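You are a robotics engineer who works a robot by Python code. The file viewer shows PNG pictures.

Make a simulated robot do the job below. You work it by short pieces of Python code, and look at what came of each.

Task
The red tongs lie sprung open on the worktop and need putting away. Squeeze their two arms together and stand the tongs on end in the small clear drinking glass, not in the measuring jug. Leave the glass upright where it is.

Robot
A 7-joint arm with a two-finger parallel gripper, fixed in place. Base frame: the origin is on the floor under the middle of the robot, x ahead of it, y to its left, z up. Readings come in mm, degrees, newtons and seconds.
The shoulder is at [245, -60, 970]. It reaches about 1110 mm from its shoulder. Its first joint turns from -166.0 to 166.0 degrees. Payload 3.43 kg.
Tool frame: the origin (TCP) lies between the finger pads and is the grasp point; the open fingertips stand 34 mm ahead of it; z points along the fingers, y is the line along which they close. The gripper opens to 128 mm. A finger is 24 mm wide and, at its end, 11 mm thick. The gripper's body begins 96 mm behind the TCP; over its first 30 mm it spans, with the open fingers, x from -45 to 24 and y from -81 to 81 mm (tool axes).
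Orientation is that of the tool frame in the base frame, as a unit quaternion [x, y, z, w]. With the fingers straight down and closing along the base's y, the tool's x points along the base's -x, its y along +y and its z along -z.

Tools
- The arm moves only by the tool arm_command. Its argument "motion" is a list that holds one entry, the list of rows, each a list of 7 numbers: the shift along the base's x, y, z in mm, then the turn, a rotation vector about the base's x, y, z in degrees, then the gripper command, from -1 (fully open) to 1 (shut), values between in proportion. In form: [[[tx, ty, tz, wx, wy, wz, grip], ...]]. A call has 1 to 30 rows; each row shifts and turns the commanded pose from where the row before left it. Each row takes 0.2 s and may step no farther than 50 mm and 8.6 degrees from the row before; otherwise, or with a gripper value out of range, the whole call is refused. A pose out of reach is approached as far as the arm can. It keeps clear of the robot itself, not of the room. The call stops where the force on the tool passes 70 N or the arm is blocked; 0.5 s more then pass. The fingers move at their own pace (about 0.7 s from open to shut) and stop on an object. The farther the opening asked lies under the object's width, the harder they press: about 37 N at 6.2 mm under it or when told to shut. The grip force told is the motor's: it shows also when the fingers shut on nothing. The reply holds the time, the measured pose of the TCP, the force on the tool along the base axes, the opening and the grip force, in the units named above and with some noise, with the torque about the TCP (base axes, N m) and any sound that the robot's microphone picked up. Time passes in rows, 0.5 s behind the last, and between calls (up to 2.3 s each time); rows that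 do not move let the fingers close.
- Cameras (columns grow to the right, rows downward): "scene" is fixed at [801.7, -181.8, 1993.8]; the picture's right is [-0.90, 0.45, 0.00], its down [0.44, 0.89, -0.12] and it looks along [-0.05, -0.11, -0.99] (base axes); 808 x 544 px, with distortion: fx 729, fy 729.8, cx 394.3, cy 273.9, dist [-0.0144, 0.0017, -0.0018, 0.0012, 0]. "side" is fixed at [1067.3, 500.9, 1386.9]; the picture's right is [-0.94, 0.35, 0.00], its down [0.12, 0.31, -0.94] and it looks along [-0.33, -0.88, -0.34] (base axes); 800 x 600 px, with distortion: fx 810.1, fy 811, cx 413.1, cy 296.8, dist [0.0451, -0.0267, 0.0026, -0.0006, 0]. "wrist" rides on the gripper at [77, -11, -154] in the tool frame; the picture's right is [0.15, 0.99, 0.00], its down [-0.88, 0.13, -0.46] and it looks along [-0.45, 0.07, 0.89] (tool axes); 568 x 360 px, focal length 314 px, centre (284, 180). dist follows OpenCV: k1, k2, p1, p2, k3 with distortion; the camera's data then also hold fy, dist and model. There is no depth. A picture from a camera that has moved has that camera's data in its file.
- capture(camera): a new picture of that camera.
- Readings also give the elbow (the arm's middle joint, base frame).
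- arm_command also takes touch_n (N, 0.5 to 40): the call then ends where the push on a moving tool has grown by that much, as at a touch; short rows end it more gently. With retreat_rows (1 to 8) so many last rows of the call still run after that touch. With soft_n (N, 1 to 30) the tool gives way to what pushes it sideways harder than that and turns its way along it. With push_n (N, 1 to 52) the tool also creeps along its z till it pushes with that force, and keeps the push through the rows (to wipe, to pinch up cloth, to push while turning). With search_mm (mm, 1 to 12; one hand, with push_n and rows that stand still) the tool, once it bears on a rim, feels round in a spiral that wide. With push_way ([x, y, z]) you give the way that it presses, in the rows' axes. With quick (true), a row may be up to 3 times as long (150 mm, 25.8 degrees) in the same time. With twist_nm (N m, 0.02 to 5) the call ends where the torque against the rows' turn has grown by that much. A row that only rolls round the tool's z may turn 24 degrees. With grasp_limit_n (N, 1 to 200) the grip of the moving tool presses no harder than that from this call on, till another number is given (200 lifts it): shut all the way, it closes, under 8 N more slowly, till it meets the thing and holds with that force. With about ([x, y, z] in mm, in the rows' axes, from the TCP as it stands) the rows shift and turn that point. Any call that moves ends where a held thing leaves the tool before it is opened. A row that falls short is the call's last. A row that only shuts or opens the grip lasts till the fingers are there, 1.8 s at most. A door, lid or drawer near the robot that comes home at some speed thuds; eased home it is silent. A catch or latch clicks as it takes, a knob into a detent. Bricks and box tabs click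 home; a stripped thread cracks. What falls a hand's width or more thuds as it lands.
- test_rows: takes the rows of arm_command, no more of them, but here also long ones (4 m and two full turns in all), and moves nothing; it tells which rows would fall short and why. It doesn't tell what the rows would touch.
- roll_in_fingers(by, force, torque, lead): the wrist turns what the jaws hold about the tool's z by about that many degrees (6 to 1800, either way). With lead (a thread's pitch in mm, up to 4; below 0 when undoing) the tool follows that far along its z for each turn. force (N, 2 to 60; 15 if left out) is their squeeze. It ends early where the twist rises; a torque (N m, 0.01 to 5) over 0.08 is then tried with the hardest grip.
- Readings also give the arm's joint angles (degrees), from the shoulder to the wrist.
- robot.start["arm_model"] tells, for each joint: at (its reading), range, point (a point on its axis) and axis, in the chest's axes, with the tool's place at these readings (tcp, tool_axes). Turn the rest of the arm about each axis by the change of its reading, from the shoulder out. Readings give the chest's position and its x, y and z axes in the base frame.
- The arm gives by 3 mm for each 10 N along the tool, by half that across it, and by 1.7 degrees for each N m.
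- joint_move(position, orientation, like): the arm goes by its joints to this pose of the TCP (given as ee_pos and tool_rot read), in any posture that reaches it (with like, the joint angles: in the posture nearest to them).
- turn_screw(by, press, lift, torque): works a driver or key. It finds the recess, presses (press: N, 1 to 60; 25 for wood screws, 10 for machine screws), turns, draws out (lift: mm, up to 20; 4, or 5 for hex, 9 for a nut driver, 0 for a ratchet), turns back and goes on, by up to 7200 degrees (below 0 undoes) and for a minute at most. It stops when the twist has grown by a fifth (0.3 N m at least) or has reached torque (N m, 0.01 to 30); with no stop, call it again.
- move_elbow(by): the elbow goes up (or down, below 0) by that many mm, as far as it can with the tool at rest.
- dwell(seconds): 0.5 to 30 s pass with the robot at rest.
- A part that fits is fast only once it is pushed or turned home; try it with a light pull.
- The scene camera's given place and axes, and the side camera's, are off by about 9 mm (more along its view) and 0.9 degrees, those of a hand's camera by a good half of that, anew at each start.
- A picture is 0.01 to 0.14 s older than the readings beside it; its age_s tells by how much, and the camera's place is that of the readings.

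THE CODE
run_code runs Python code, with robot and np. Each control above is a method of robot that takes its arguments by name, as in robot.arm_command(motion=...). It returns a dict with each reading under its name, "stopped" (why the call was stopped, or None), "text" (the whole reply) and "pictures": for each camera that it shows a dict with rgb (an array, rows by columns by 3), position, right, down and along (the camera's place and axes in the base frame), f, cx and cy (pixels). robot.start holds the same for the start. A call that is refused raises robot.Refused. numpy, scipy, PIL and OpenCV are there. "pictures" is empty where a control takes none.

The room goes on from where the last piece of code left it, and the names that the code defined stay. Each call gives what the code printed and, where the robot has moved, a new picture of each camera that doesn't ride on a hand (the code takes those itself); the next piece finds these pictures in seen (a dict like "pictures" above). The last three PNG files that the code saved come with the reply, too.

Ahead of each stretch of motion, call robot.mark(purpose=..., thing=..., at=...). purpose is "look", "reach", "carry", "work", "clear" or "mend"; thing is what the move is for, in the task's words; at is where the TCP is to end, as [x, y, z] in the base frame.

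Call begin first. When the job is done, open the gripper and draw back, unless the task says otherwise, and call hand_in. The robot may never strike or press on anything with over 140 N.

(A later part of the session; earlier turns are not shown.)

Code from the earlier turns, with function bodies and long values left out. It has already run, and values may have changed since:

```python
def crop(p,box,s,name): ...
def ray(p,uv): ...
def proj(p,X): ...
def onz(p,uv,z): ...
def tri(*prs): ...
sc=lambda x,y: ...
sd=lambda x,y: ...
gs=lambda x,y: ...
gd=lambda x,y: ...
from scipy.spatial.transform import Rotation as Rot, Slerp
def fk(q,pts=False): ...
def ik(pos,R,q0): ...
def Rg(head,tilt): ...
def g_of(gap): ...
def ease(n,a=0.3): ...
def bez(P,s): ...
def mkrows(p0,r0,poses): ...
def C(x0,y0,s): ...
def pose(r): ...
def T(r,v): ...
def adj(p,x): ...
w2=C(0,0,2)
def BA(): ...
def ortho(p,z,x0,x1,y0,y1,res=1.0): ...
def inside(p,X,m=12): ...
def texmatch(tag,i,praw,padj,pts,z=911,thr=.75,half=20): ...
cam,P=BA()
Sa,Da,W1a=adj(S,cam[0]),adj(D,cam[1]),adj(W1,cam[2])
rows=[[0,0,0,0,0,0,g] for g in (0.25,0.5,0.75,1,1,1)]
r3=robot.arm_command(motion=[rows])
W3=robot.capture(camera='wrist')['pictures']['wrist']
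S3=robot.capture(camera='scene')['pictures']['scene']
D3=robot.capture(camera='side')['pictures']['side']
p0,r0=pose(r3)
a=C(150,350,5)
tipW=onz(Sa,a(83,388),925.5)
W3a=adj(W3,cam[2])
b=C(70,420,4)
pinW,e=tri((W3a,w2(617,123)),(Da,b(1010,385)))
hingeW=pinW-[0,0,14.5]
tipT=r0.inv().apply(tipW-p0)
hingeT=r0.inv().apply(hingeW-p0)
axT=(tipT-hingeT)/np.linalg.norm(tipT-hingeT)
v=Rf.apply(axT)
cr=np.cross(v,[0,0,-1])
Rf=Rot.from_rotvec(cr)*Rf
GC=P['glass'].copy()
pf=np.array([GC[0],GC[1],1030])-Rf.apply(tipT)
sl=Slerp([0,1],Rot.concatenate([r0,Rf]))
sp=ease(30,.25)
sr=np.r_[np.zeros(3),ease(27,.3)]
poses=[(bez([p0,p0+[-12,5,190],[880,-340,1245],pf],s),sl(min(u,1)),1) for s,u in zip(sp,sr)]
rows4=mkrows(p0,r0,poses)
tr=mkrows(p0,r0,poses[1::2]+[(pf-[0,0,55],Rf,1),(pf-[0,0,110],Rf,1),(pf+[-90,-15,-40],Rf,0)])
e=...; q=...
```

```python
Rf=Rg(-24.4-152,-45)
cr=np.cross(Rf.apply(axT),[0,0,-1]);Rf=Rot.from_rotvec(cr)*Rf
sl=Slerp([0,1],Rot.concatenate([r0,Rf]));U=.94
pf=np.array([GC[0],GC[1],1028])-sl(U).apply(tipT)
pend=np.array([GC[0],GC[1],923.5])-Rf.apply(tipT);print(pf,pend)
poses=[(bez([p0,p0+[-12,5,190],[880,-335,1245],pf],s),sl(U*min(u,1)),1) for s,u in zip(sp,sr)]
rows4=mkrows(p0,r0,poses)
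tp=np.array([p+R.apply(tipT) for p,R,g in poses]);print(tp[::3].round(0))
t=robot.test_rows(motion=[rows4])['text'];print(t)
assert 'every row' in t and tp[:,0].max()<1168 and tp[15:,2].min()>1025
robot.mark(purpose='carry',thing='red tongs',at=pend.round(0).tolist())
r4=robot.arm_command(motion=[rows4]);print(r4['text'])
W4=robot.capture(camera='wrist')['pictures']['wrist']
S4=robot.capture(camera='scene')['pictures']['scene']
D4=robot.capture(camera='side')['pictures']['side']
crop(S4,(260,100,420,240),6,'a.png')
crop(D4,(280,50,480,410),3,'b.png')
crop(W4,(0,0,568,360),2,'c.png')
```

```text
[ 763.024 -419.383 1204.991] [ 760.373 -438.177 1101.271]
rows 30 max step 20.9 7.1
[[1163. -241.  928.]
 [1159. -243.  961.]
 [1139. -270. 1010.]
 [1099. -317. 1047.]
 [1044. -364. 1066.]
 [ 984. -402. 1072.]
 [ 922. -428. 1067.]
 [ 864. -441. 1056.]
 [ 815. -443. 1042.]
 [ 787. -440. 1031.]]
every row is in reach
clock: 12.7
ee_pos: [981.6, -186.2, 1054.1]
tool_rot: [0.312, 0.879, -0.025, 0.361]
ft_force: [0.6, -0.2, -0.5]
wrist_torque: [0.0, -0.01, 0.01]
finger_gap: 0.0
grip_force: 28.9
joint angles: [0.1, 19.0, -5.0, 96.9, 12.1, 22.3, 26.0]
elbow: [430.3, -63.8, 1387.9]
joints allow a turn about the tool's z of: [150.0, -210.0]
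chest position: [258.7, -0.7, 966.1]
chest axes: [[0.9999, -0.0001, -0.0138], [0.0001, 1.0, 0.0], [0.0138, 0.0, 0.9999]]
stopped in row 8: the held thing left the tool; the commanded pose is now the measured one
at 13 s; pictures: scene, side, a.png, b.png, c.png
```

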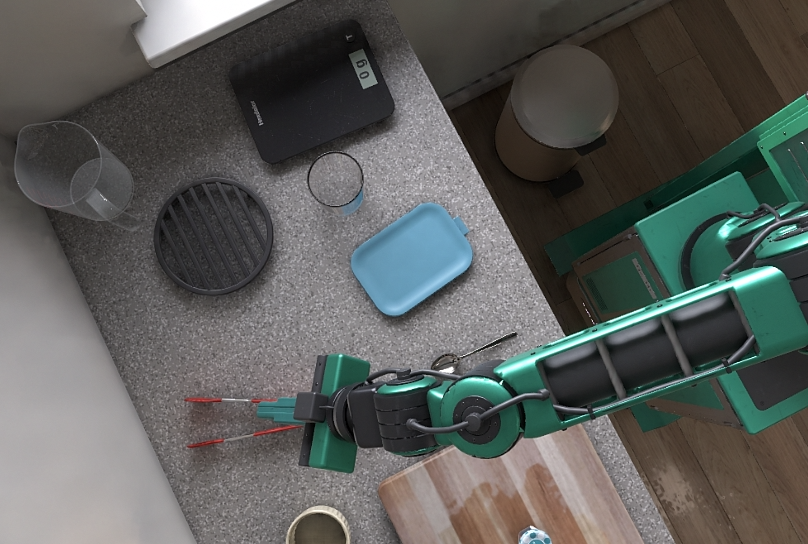

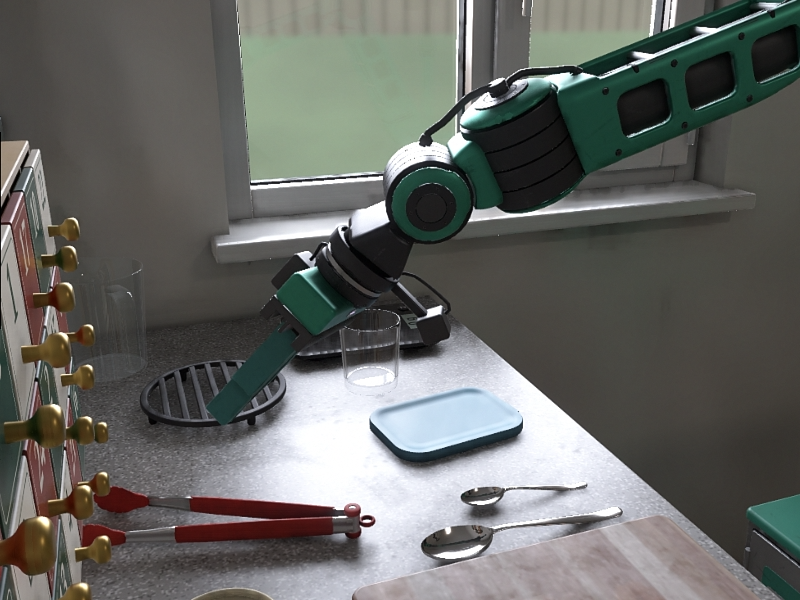

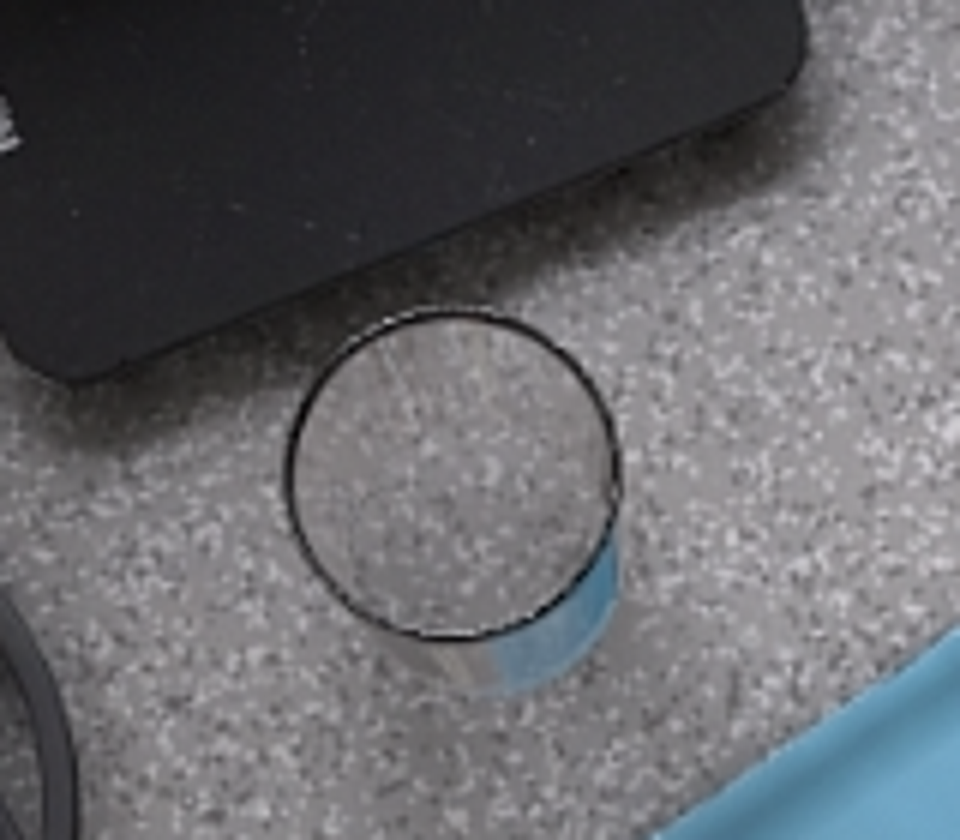

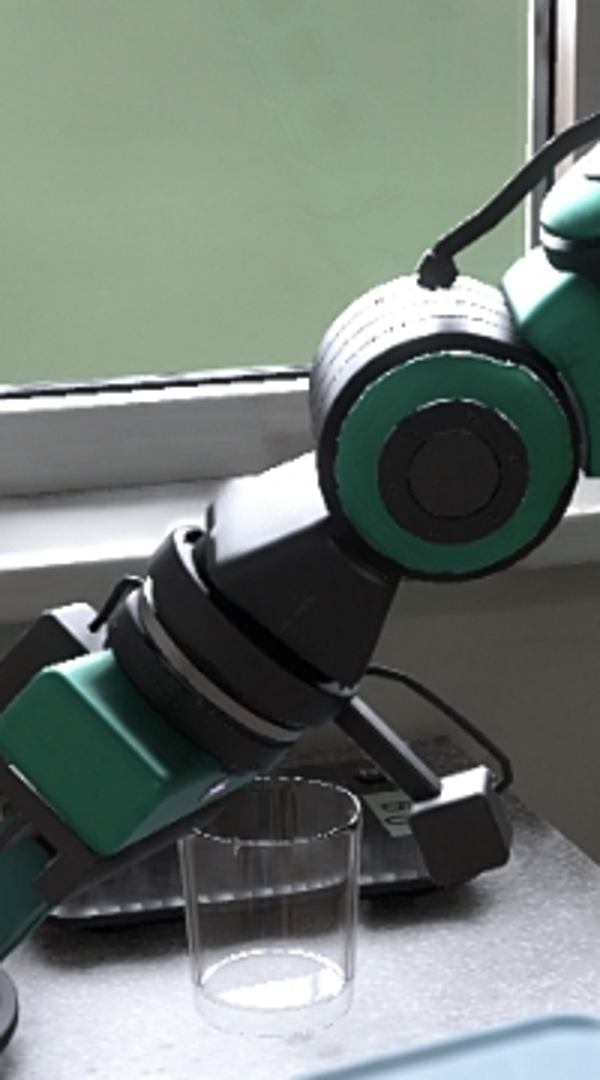

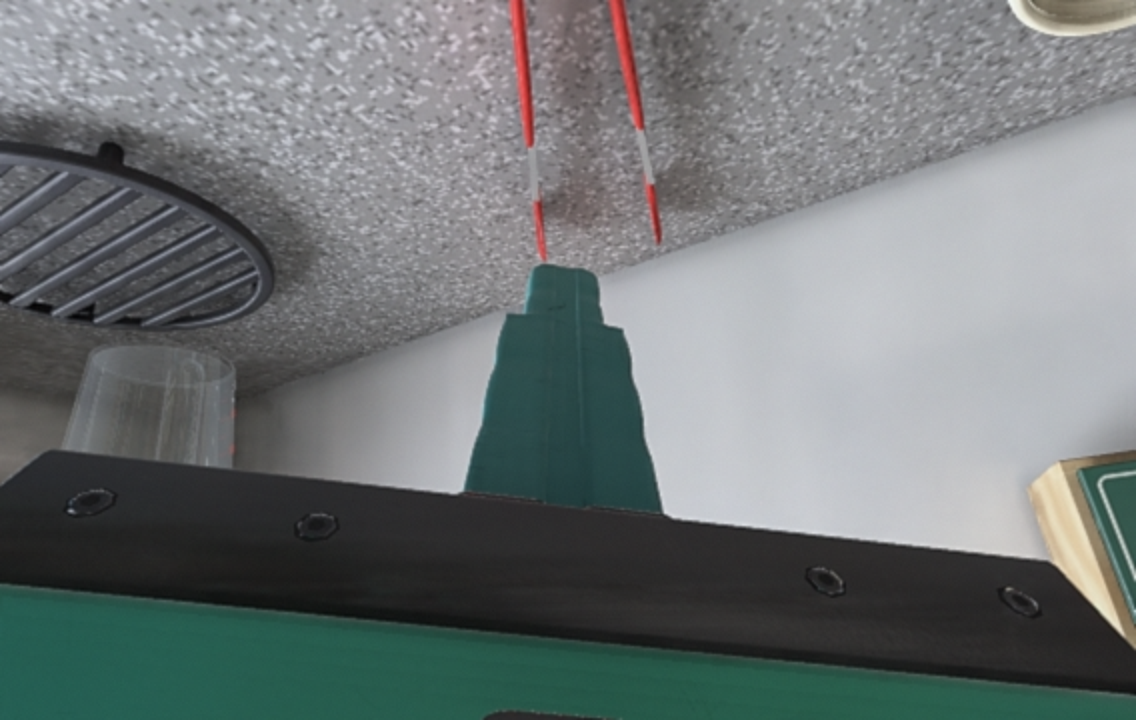

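```python
crop(S4,(150,370,380,480),6,'a.png')
crop(D4,(70,470,390,570),5,'b.png')
crop(W4,(230,0,370,150),7,'c.png')
```

```text
at 13 s; pictures: a.png, b.png, c.png
```

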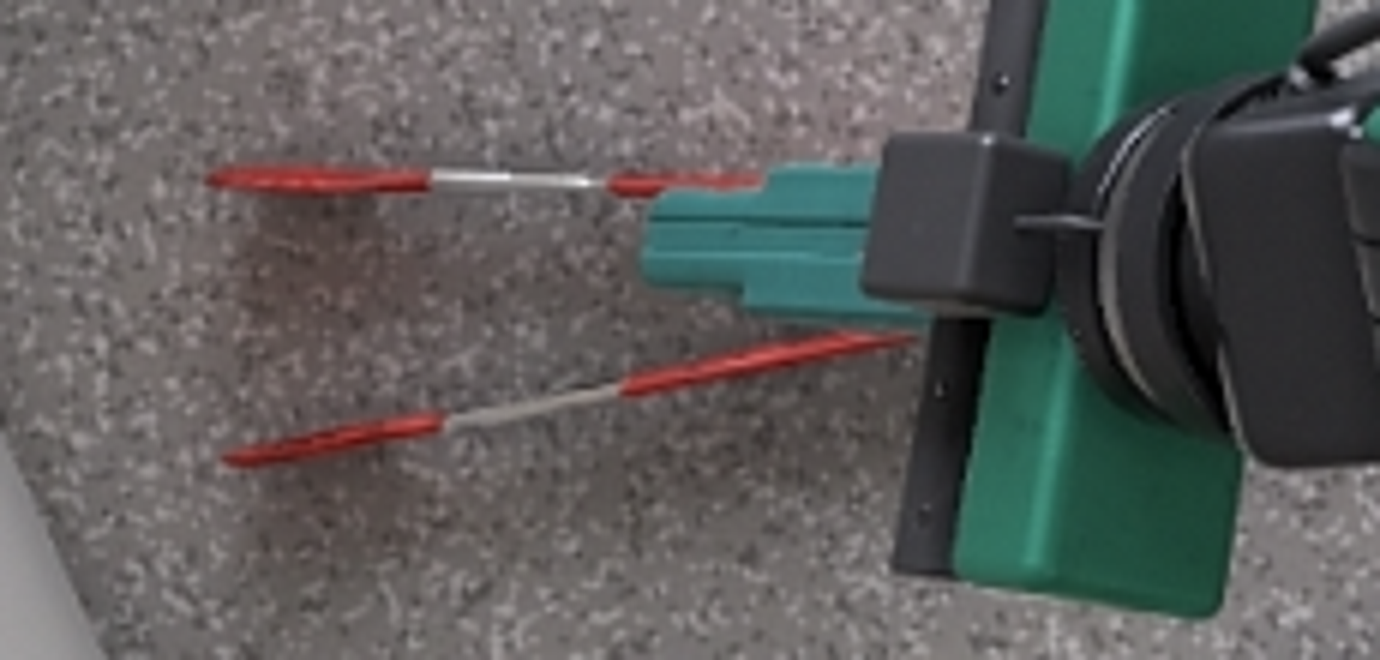

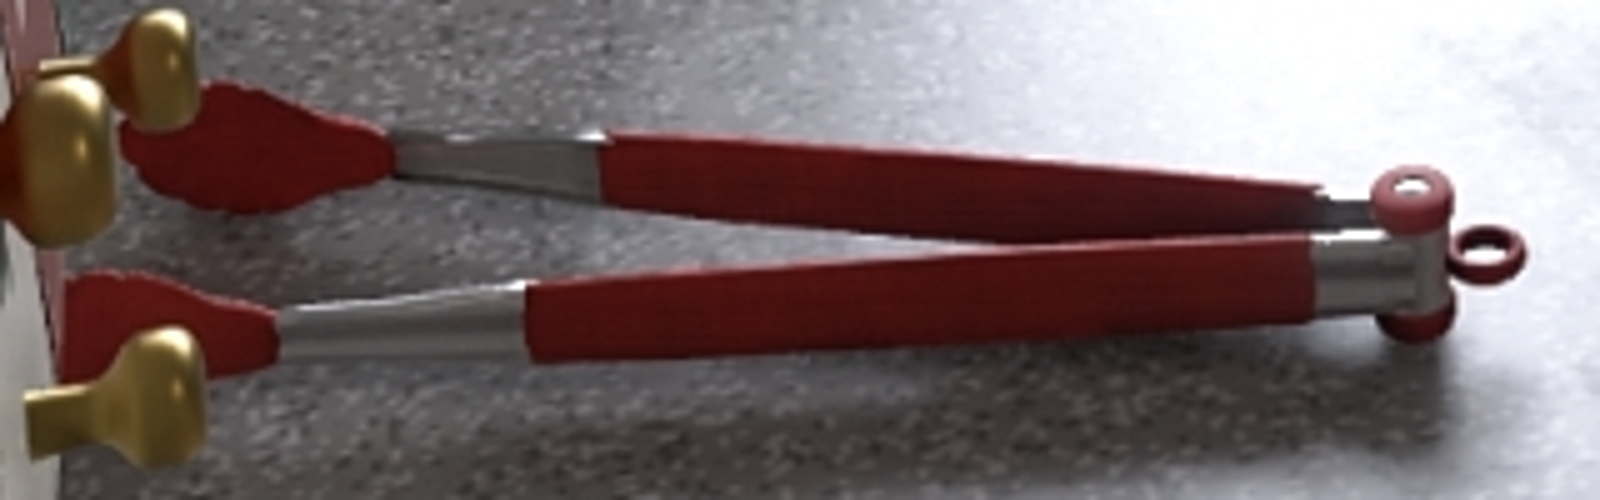

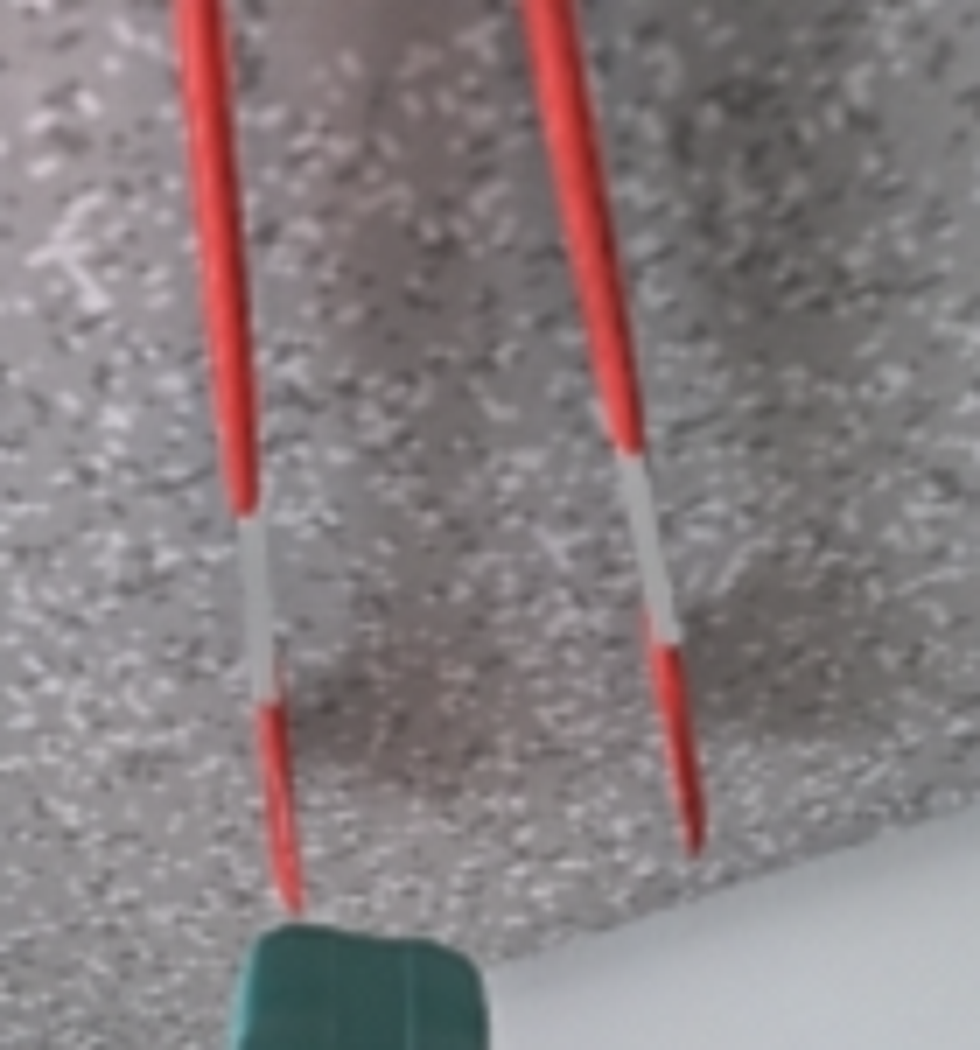

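```python
W4a=adj(W4,cam[2]);b=C(70,470,5);c=C(230,0,7)
pin=onz(Da,b(1410,185),939.8);print('pin',pin)
fse=tri((Sa,sc(609,183)),(Da,b(606,134)),(W4a,c(245,517)));nse=tri((Sa,sc(623,389)),(Da,b(528,283)),(W4a,c(627,455)));print(fse,nse)
tf,tn=onz(Sa,sc(205,181),925.5),onz(Sa,sc(220,461),925.5);print(tf,tn)
for m in ((fse[0]+nse[0])/2,(tf+tn)/2):
    d=m-pin;print(np.degrees(np.arctan2(d[1],d[0])),np.linalg.norm(d[:2]))
print('paddle width',np.linalg.norm(ray(Da,b(245,84))[1]-ray(Da,b(250,214))[1])*np.linalg.norm(tf-Da['position'])/np.cos(np.radians(31)))
# where the pad really was in the first grip
bb=C(70,420,4)
for v in ([11.5,16,34],[-11.5,16,34]): print((proj(Da,T(r3,v))[0]+.5-[70,420])*4,T(r3,v))
crop(W3,(240,60,360,230),7,'c.png')
crop(D3,(170,495,290,560),12,'b.png')
```

```text
pin [ 894.449 -136.721  939.8  ]
(array([1033.7, -219.4,  933.9]), [np.float64(0.5), np.float64(0.7), np.float64(0.9)]) (array([1051.7, -174.3,  934.1]), [np.float64(0.3), np.float64(0.3), np.float64(0.5)])
[1123.577 -265.037  925.5  ] [1148.856 -202.604  925.5  ]
-22.076992419715438 159.9810367618913
-21.88158229072168 260.5375977489886
paddle width 29.456804128357184
[569.304 504.614] [1022.047 -160.781  913.914]
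[493.698 442.169] [1036.845 -167.496  930.191]
at 13 s; pictures: c.png, b.png
```

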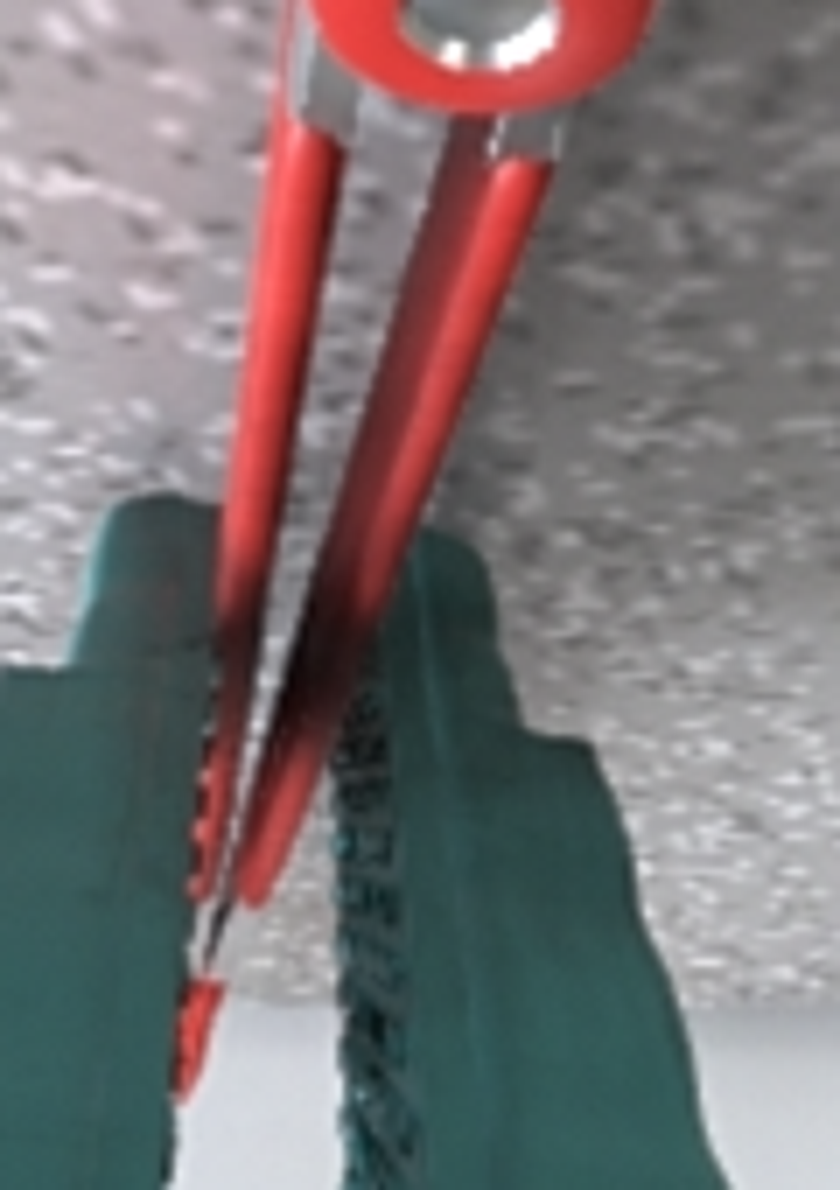

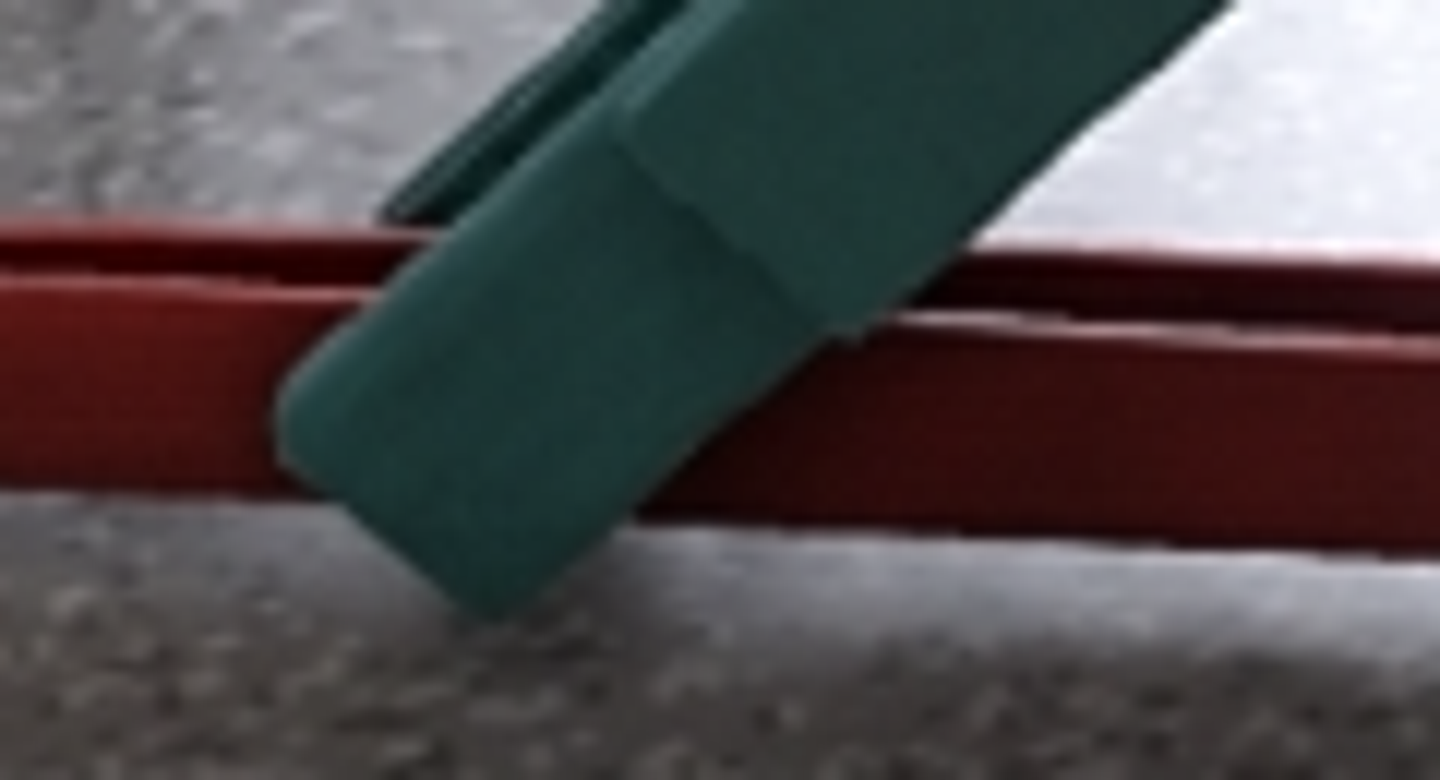

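```python
Rt=Rot.from_euler('y',.78,degrees=True)
def IK(p,R,q0): return ik(Rt.inv().apply(p),Rt.inv()*R,np.array(q0,float))
def FK(q):
    p,R=fk(np.array(q,float));return Rt.apply(p),Rt*Rot.from_matrix(R)
print(FK(r4['joint angles'])[0],r4['ee_pos'])
hd=-22.0;d=np.array([np.cos(np.radians(hd)),np.sin(np.radians(hd)),0])
tg=pin+119*d;tg[2]=947.0;RG=Rg(hd,0);print(tg)
qg,e=IK(tg,RG,[10,45,0,50,0,80,10]);print(qg.round(0),e)
for yaw in [-180,-170,-160,-150,-140,-130,100,110,120,130,140,150,160]:
    R=Rg(hd+yaw,-90);out=[]
    for z in (1170,1065):
        q,e=IK(np.array([GC[0],GC[1],z]),R,[36,10,0,110,0,-30,-np.sign(yaw)*140.]);out+= [q.round(0),round(e)]
    print(yaw,R.as_matrix()[:,2].round(2),*out,round(np.degrees((R*RG.inv()).magnitude())))
p0,r0=pose(r4)
sl=Slerp([0,1],Rot.concatenate([r0,RG]))
n=14;sp=ease(n,.35);sr=np.r_[ease(10,.35),np.ones(4)]
pa=tg+[0,0,4]
poses=[(bez([p0,[tg[0],tg[1],1050],[tg[0],tg[1],1020],pa],s),sl(min(u,1)),g_of(68)) for s,u in zip(sp,sr)]
rows5=mkrows(p0,r0,poses)
print(robot.test_rows(motion=[rows5])['text'])
```

```text
[ 982.126 -186.28  1053.382] [981.6, -186.2, 1054.1]
[1004.784 -181.299  947.   ]
[ 9. 45.  0. 59.  1. 76. 12.] 0.0005273404918943388
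-180 [ 0.93 -0.37 -0.  ] [ 51.   7.  -2. 127. -40. -38. 153.] 0 [ 55.  21.   1. 133. -56. -49. 132.] 0 180
-170 [ 0.98 -0.21 -0.  ] [ 59.  12.  -1. 123. -58. -29. 143.] 0 [ 62.  25.   1. 129. -69. -37. 123.] 0 173
-160 [ 1.   -0.03 -0.  ] [ 64.  17.  -0. 118. -70. -20. 138.] 0 [ 66.  29.   2. 123. -76. -24. 121.] 0 166
-150 [ 0.99  0.14 -0.  ] [ 67.  23.   1. 110. -79. -11. 138.] 0 [ 68.  33.   3. 116. -81. -13. 122.] 0 159
-140 [ 0.95  0.31 -0.  ] [ 72.  29.   7. 102. -84.  -2. 140.] 0 [ 72.  37.   7. 108. -84.  -2. 125.] 0 152
-130 [ 0.88  0.47 -0.  ] [ 81.  36.  21.  92. -84.  10. 143.] 0 [ 78.  43.  17.  98. -84.  10. 129.] 0 145
100 [-0.21 -0.98 -0.  ] [  -9.   37.  -23.   90.   84.   13. -144.] 0 [  -7.   44.  -18.   96.   84.   12. -130.] 0 126
110 [-0.03 -1.   -0.  ] [  -2.   29.   -9.  100.   84.    1. -140.] 0 [  -1.   38.   -8.  106.   84.    0. -126.] 0 132
120 [ 0.14 -0.99 -0.  ] [   5.   23.   -1.  109.   80.   -9. -138.] 0 [   3.   33.   -3.  114.   82.  -11. -122.] 0 139
130 [ 0.31 -0.95 -0.  ] [   8.   18.    0.  116.   72.  -18. -138.] 0 [   6.   29.   -2.  122.   77.  -22. -121.] 0 145
140 [ 0.47 -0.88 -0.  ] [  12.   13.    1.  122.   61.  -27. -141.] 0 [   9.   25.   -1.  128.   70.  -34. -122.] 0 152
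150 [ 0.62 -0.79 -0.  ] [  19.    8.    2.  127.   44.  -36. -150.] 0 [  15.   21.   -1.  132.   59.  -47. -129.] 0 159
160 [ 0.74 -0.67 -0.  ] [  29.    4.    1.  129.   19.  -42. -167.] 0 [  25.   16.   -0.  135.   32.  -58. -152.] 0 166
rows 14 max step 14.5 6.1
every row is in reach
at 13 s; pictures: scene, side
```

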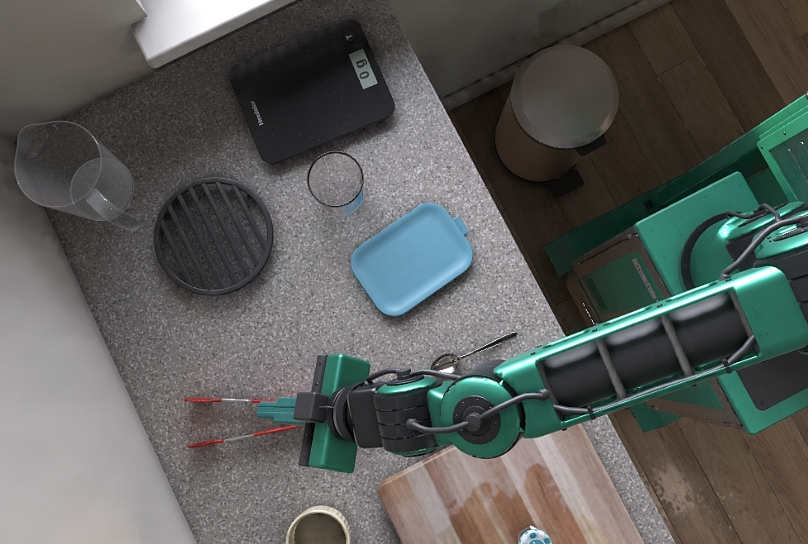

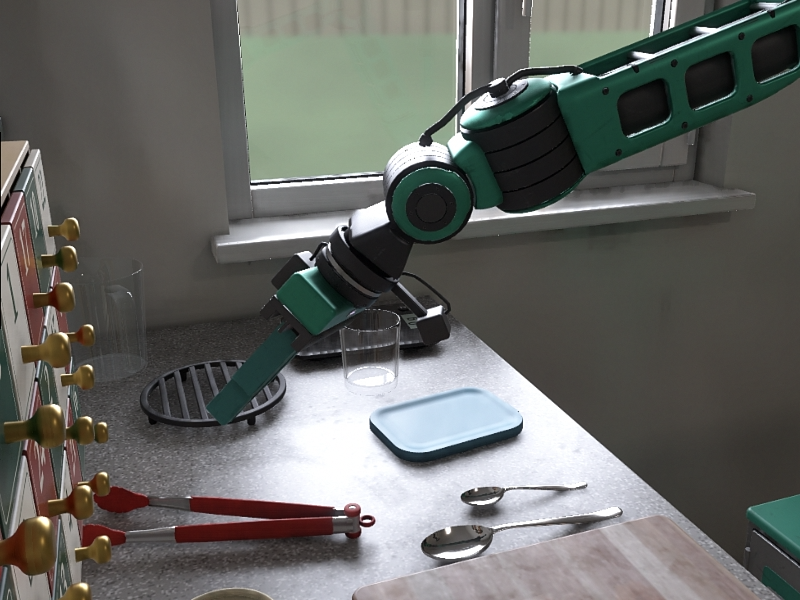

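```python
pa=tg+[0,0,.5]
poses=[(bez([p0,[tg[0],tg[1],1050],[tg[0],tg[1],1020],pa],s),sl(min(u,1)),g_of(70)) for s,u in zip(sp,sr)]
rows5=mkrows(p0,r0,poses)
robot.mark(purpose='mend',thing='red tongs',at=pa.round(0).tolist())
r5=robot.arm_command(motion=[rows5]);print(r5['text'])
W5=robot.capture(camera='wrist')['pictures']['wrist']
S5=robot.capture(camera='scene')['pictures']['scene']
D5=robot.capture(camera='side')['pictures']['side']
crop(D5,(70,420,470,590),4,'b.png')
crop(W5,(0,0,568,360),2,'c.png')
```

```text
rows 14 max step 15.1 6.1
clock: 15.9
ee_pos: [1004.7, -181.9, 946.7]
tool_rot: [0.191, 0.982, -0.001, 0.0]
ft_force: [-0.3, 0.6, 0.2]
wrist_torque: [-0.04, -0.02, 0.03]
finger_gap: 70.1
grip_force: 0.0
joint angles: [9.1, 44.7, -0.8, 58.8, -2.5, 75.7, 14.7]
elbow: [589.4, -115.8, 1265.8]
joints allow a turn about the tool's z of: [230.0, -260.0]
chest position: [258.7, -0.8, 966.1]
chest axes: [[0.9999, -0.0001, -0.0139], [0.0001, 1.0, 0.0], [0.0139, 0.0, 0.9999]]
at 16 s; pictures: scene, side, b.png, c.png
```

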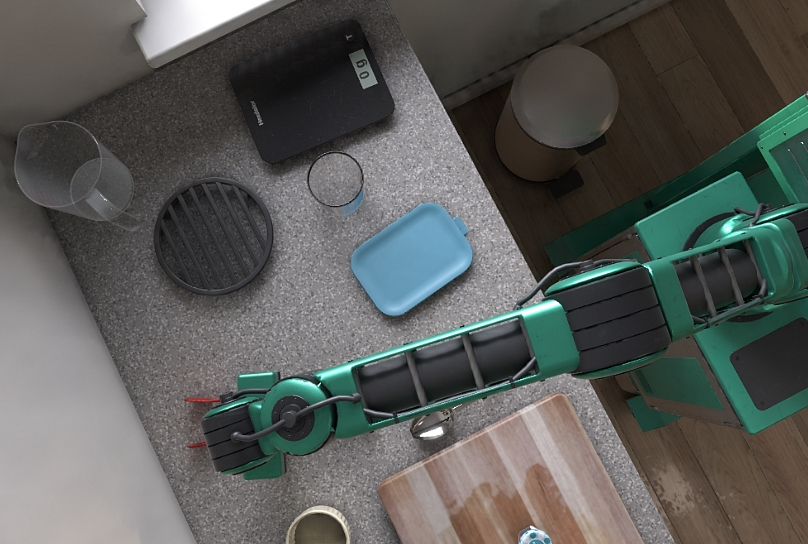

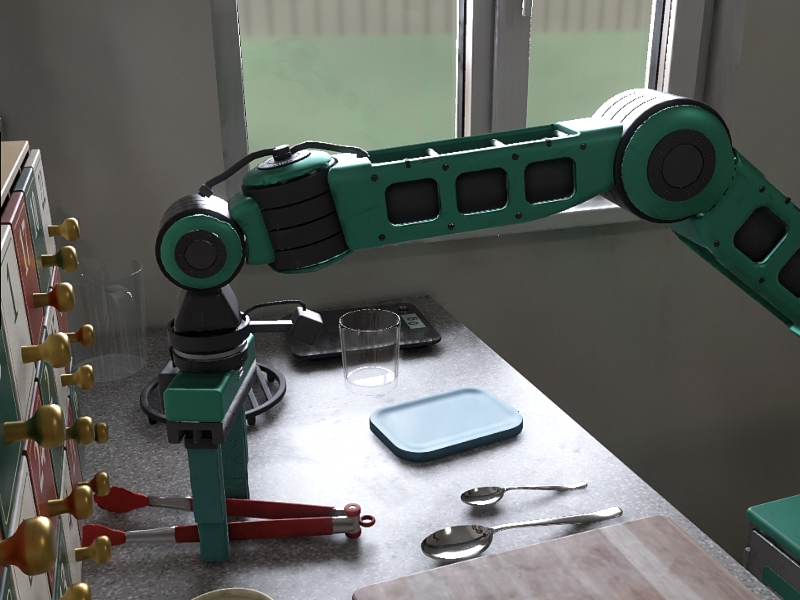

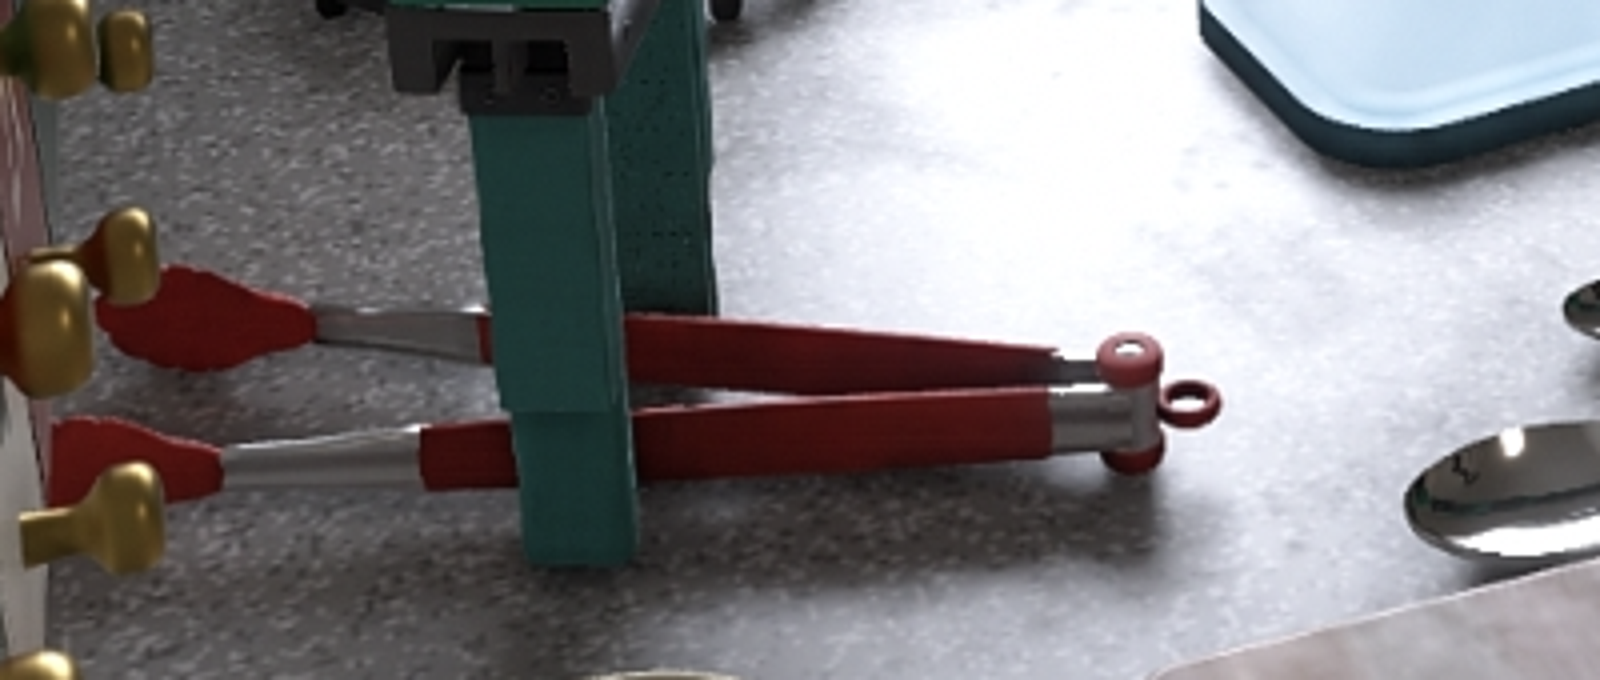

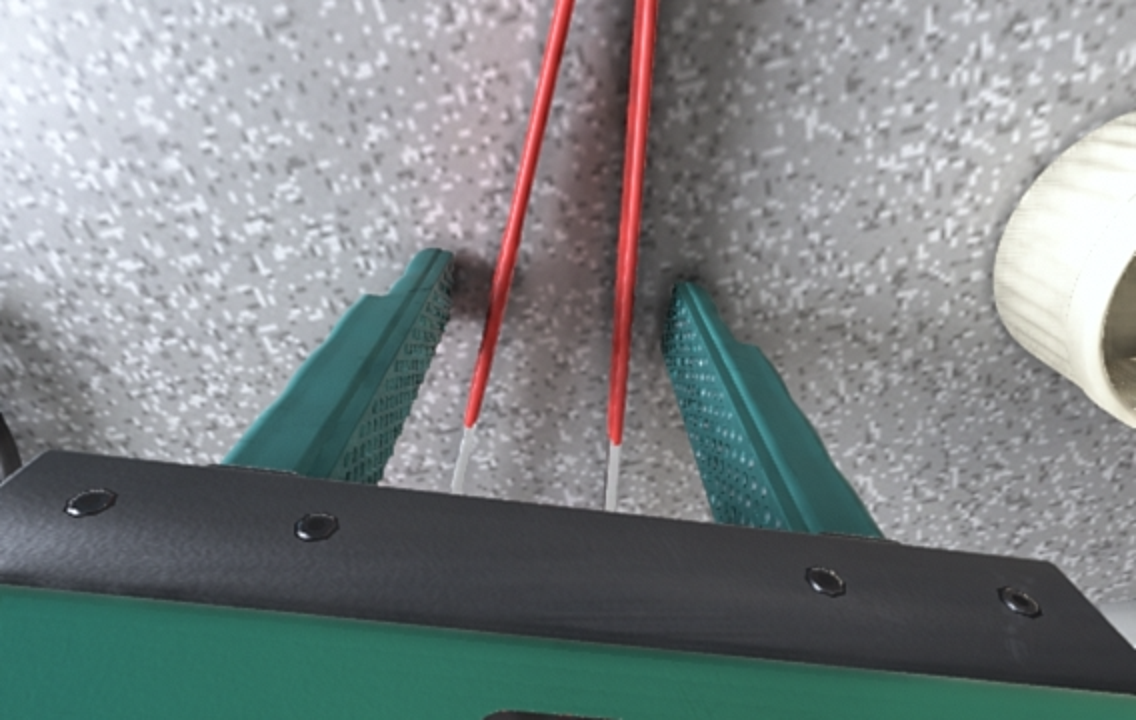

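```python
robot.mark(purpose='work',thing='red tongs',at=[1005,-182,947])
rows=[[0,0,0,0,0,0,g] for g in (0.25,0.5,0.75,1,1)]
r6=robot.arm_command(motion=[rows]);print(r6['text'])
D6=robot.capture(camera='side')['pictures']['side']
W6=robot.capture(camera='wrist')['pictures']['wrist']
crop(D6,(70,420,470,590),4,'a.png')
if 7<r6['finger_gap']<18:
    robot.mark(purpose='carry',thing='red tongs',at=[1005,-182,977])
    r7=robot.arm_command(motion=[[[0,0,z,0,0,0,1] for z in (3,7,10,7,3)]]);print(r7['text'])
    W7=robot.capture(camera='wrist')['pictures']['wrist']
    S7=robot.capture(camera='scene')['pictures']['scene']
    D7=robot.capture(camera='side')['pictures']['side']
    crop(D7,(70,420,470,590),4,'b.png')
    crop(W7,(0,0,568,360),2,'c.png')
```

```text
clock: 18.7
ee_pos: [1004.3, -181.6, 947.2]
tool_rot: [0.19, 0.982, -0.001, 0.0]
ft_force: [-0.7, -1.2, 1.7]
mean force: [0.07, -0.13, 0.63]
wrist_torque: [0.07, 0.19, 0.0]
finger_gap: 10.9
grip_force: 37.0
joint angles: [9.1, 44.7, -0.8, 58.7, -2.5, 75.8, 14.7]
elbow: [589.4, -115.8, 1265.8]
joints allow a turn about the tool's z of: [230.0, -260.0]
chest position: [258.7, -0.8, 966.1]
chest axes: [[0.9999, -0.0001, -0.0138], [0.0001, 1.0, 0.0], [0.0138, 0.0, 0.9999]]
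clock: 20.3
ee_pos: [1005.5, -180.7, 976.8]
tool_rot: [0.19, 0.982, -0.001, 0.001]
ft_force: [0.4, 0.2, -0.6]
wrist_torque: [-0.02, -0.02, -0.02]
finger_gap: 10.9
grip_force: 36.0
joint angles: [9.2, 44.0, -0.6, 55.8, -2.4, 79.3, 14.6]
elbow: [586.3, -117.8, 1269.9]
joints allow a turn about the tool's z of: [230.0, -250.0]
chest position: [258.7, -0.8, 966.1]
chest axes: [[0.9999, 0.0, -0.0139], [0.0, 1.0, 0.0], [0.0139, 0.0, 0.9999]]
at 20 s; pictures: scene, side, a.png, b.png, c.png
```

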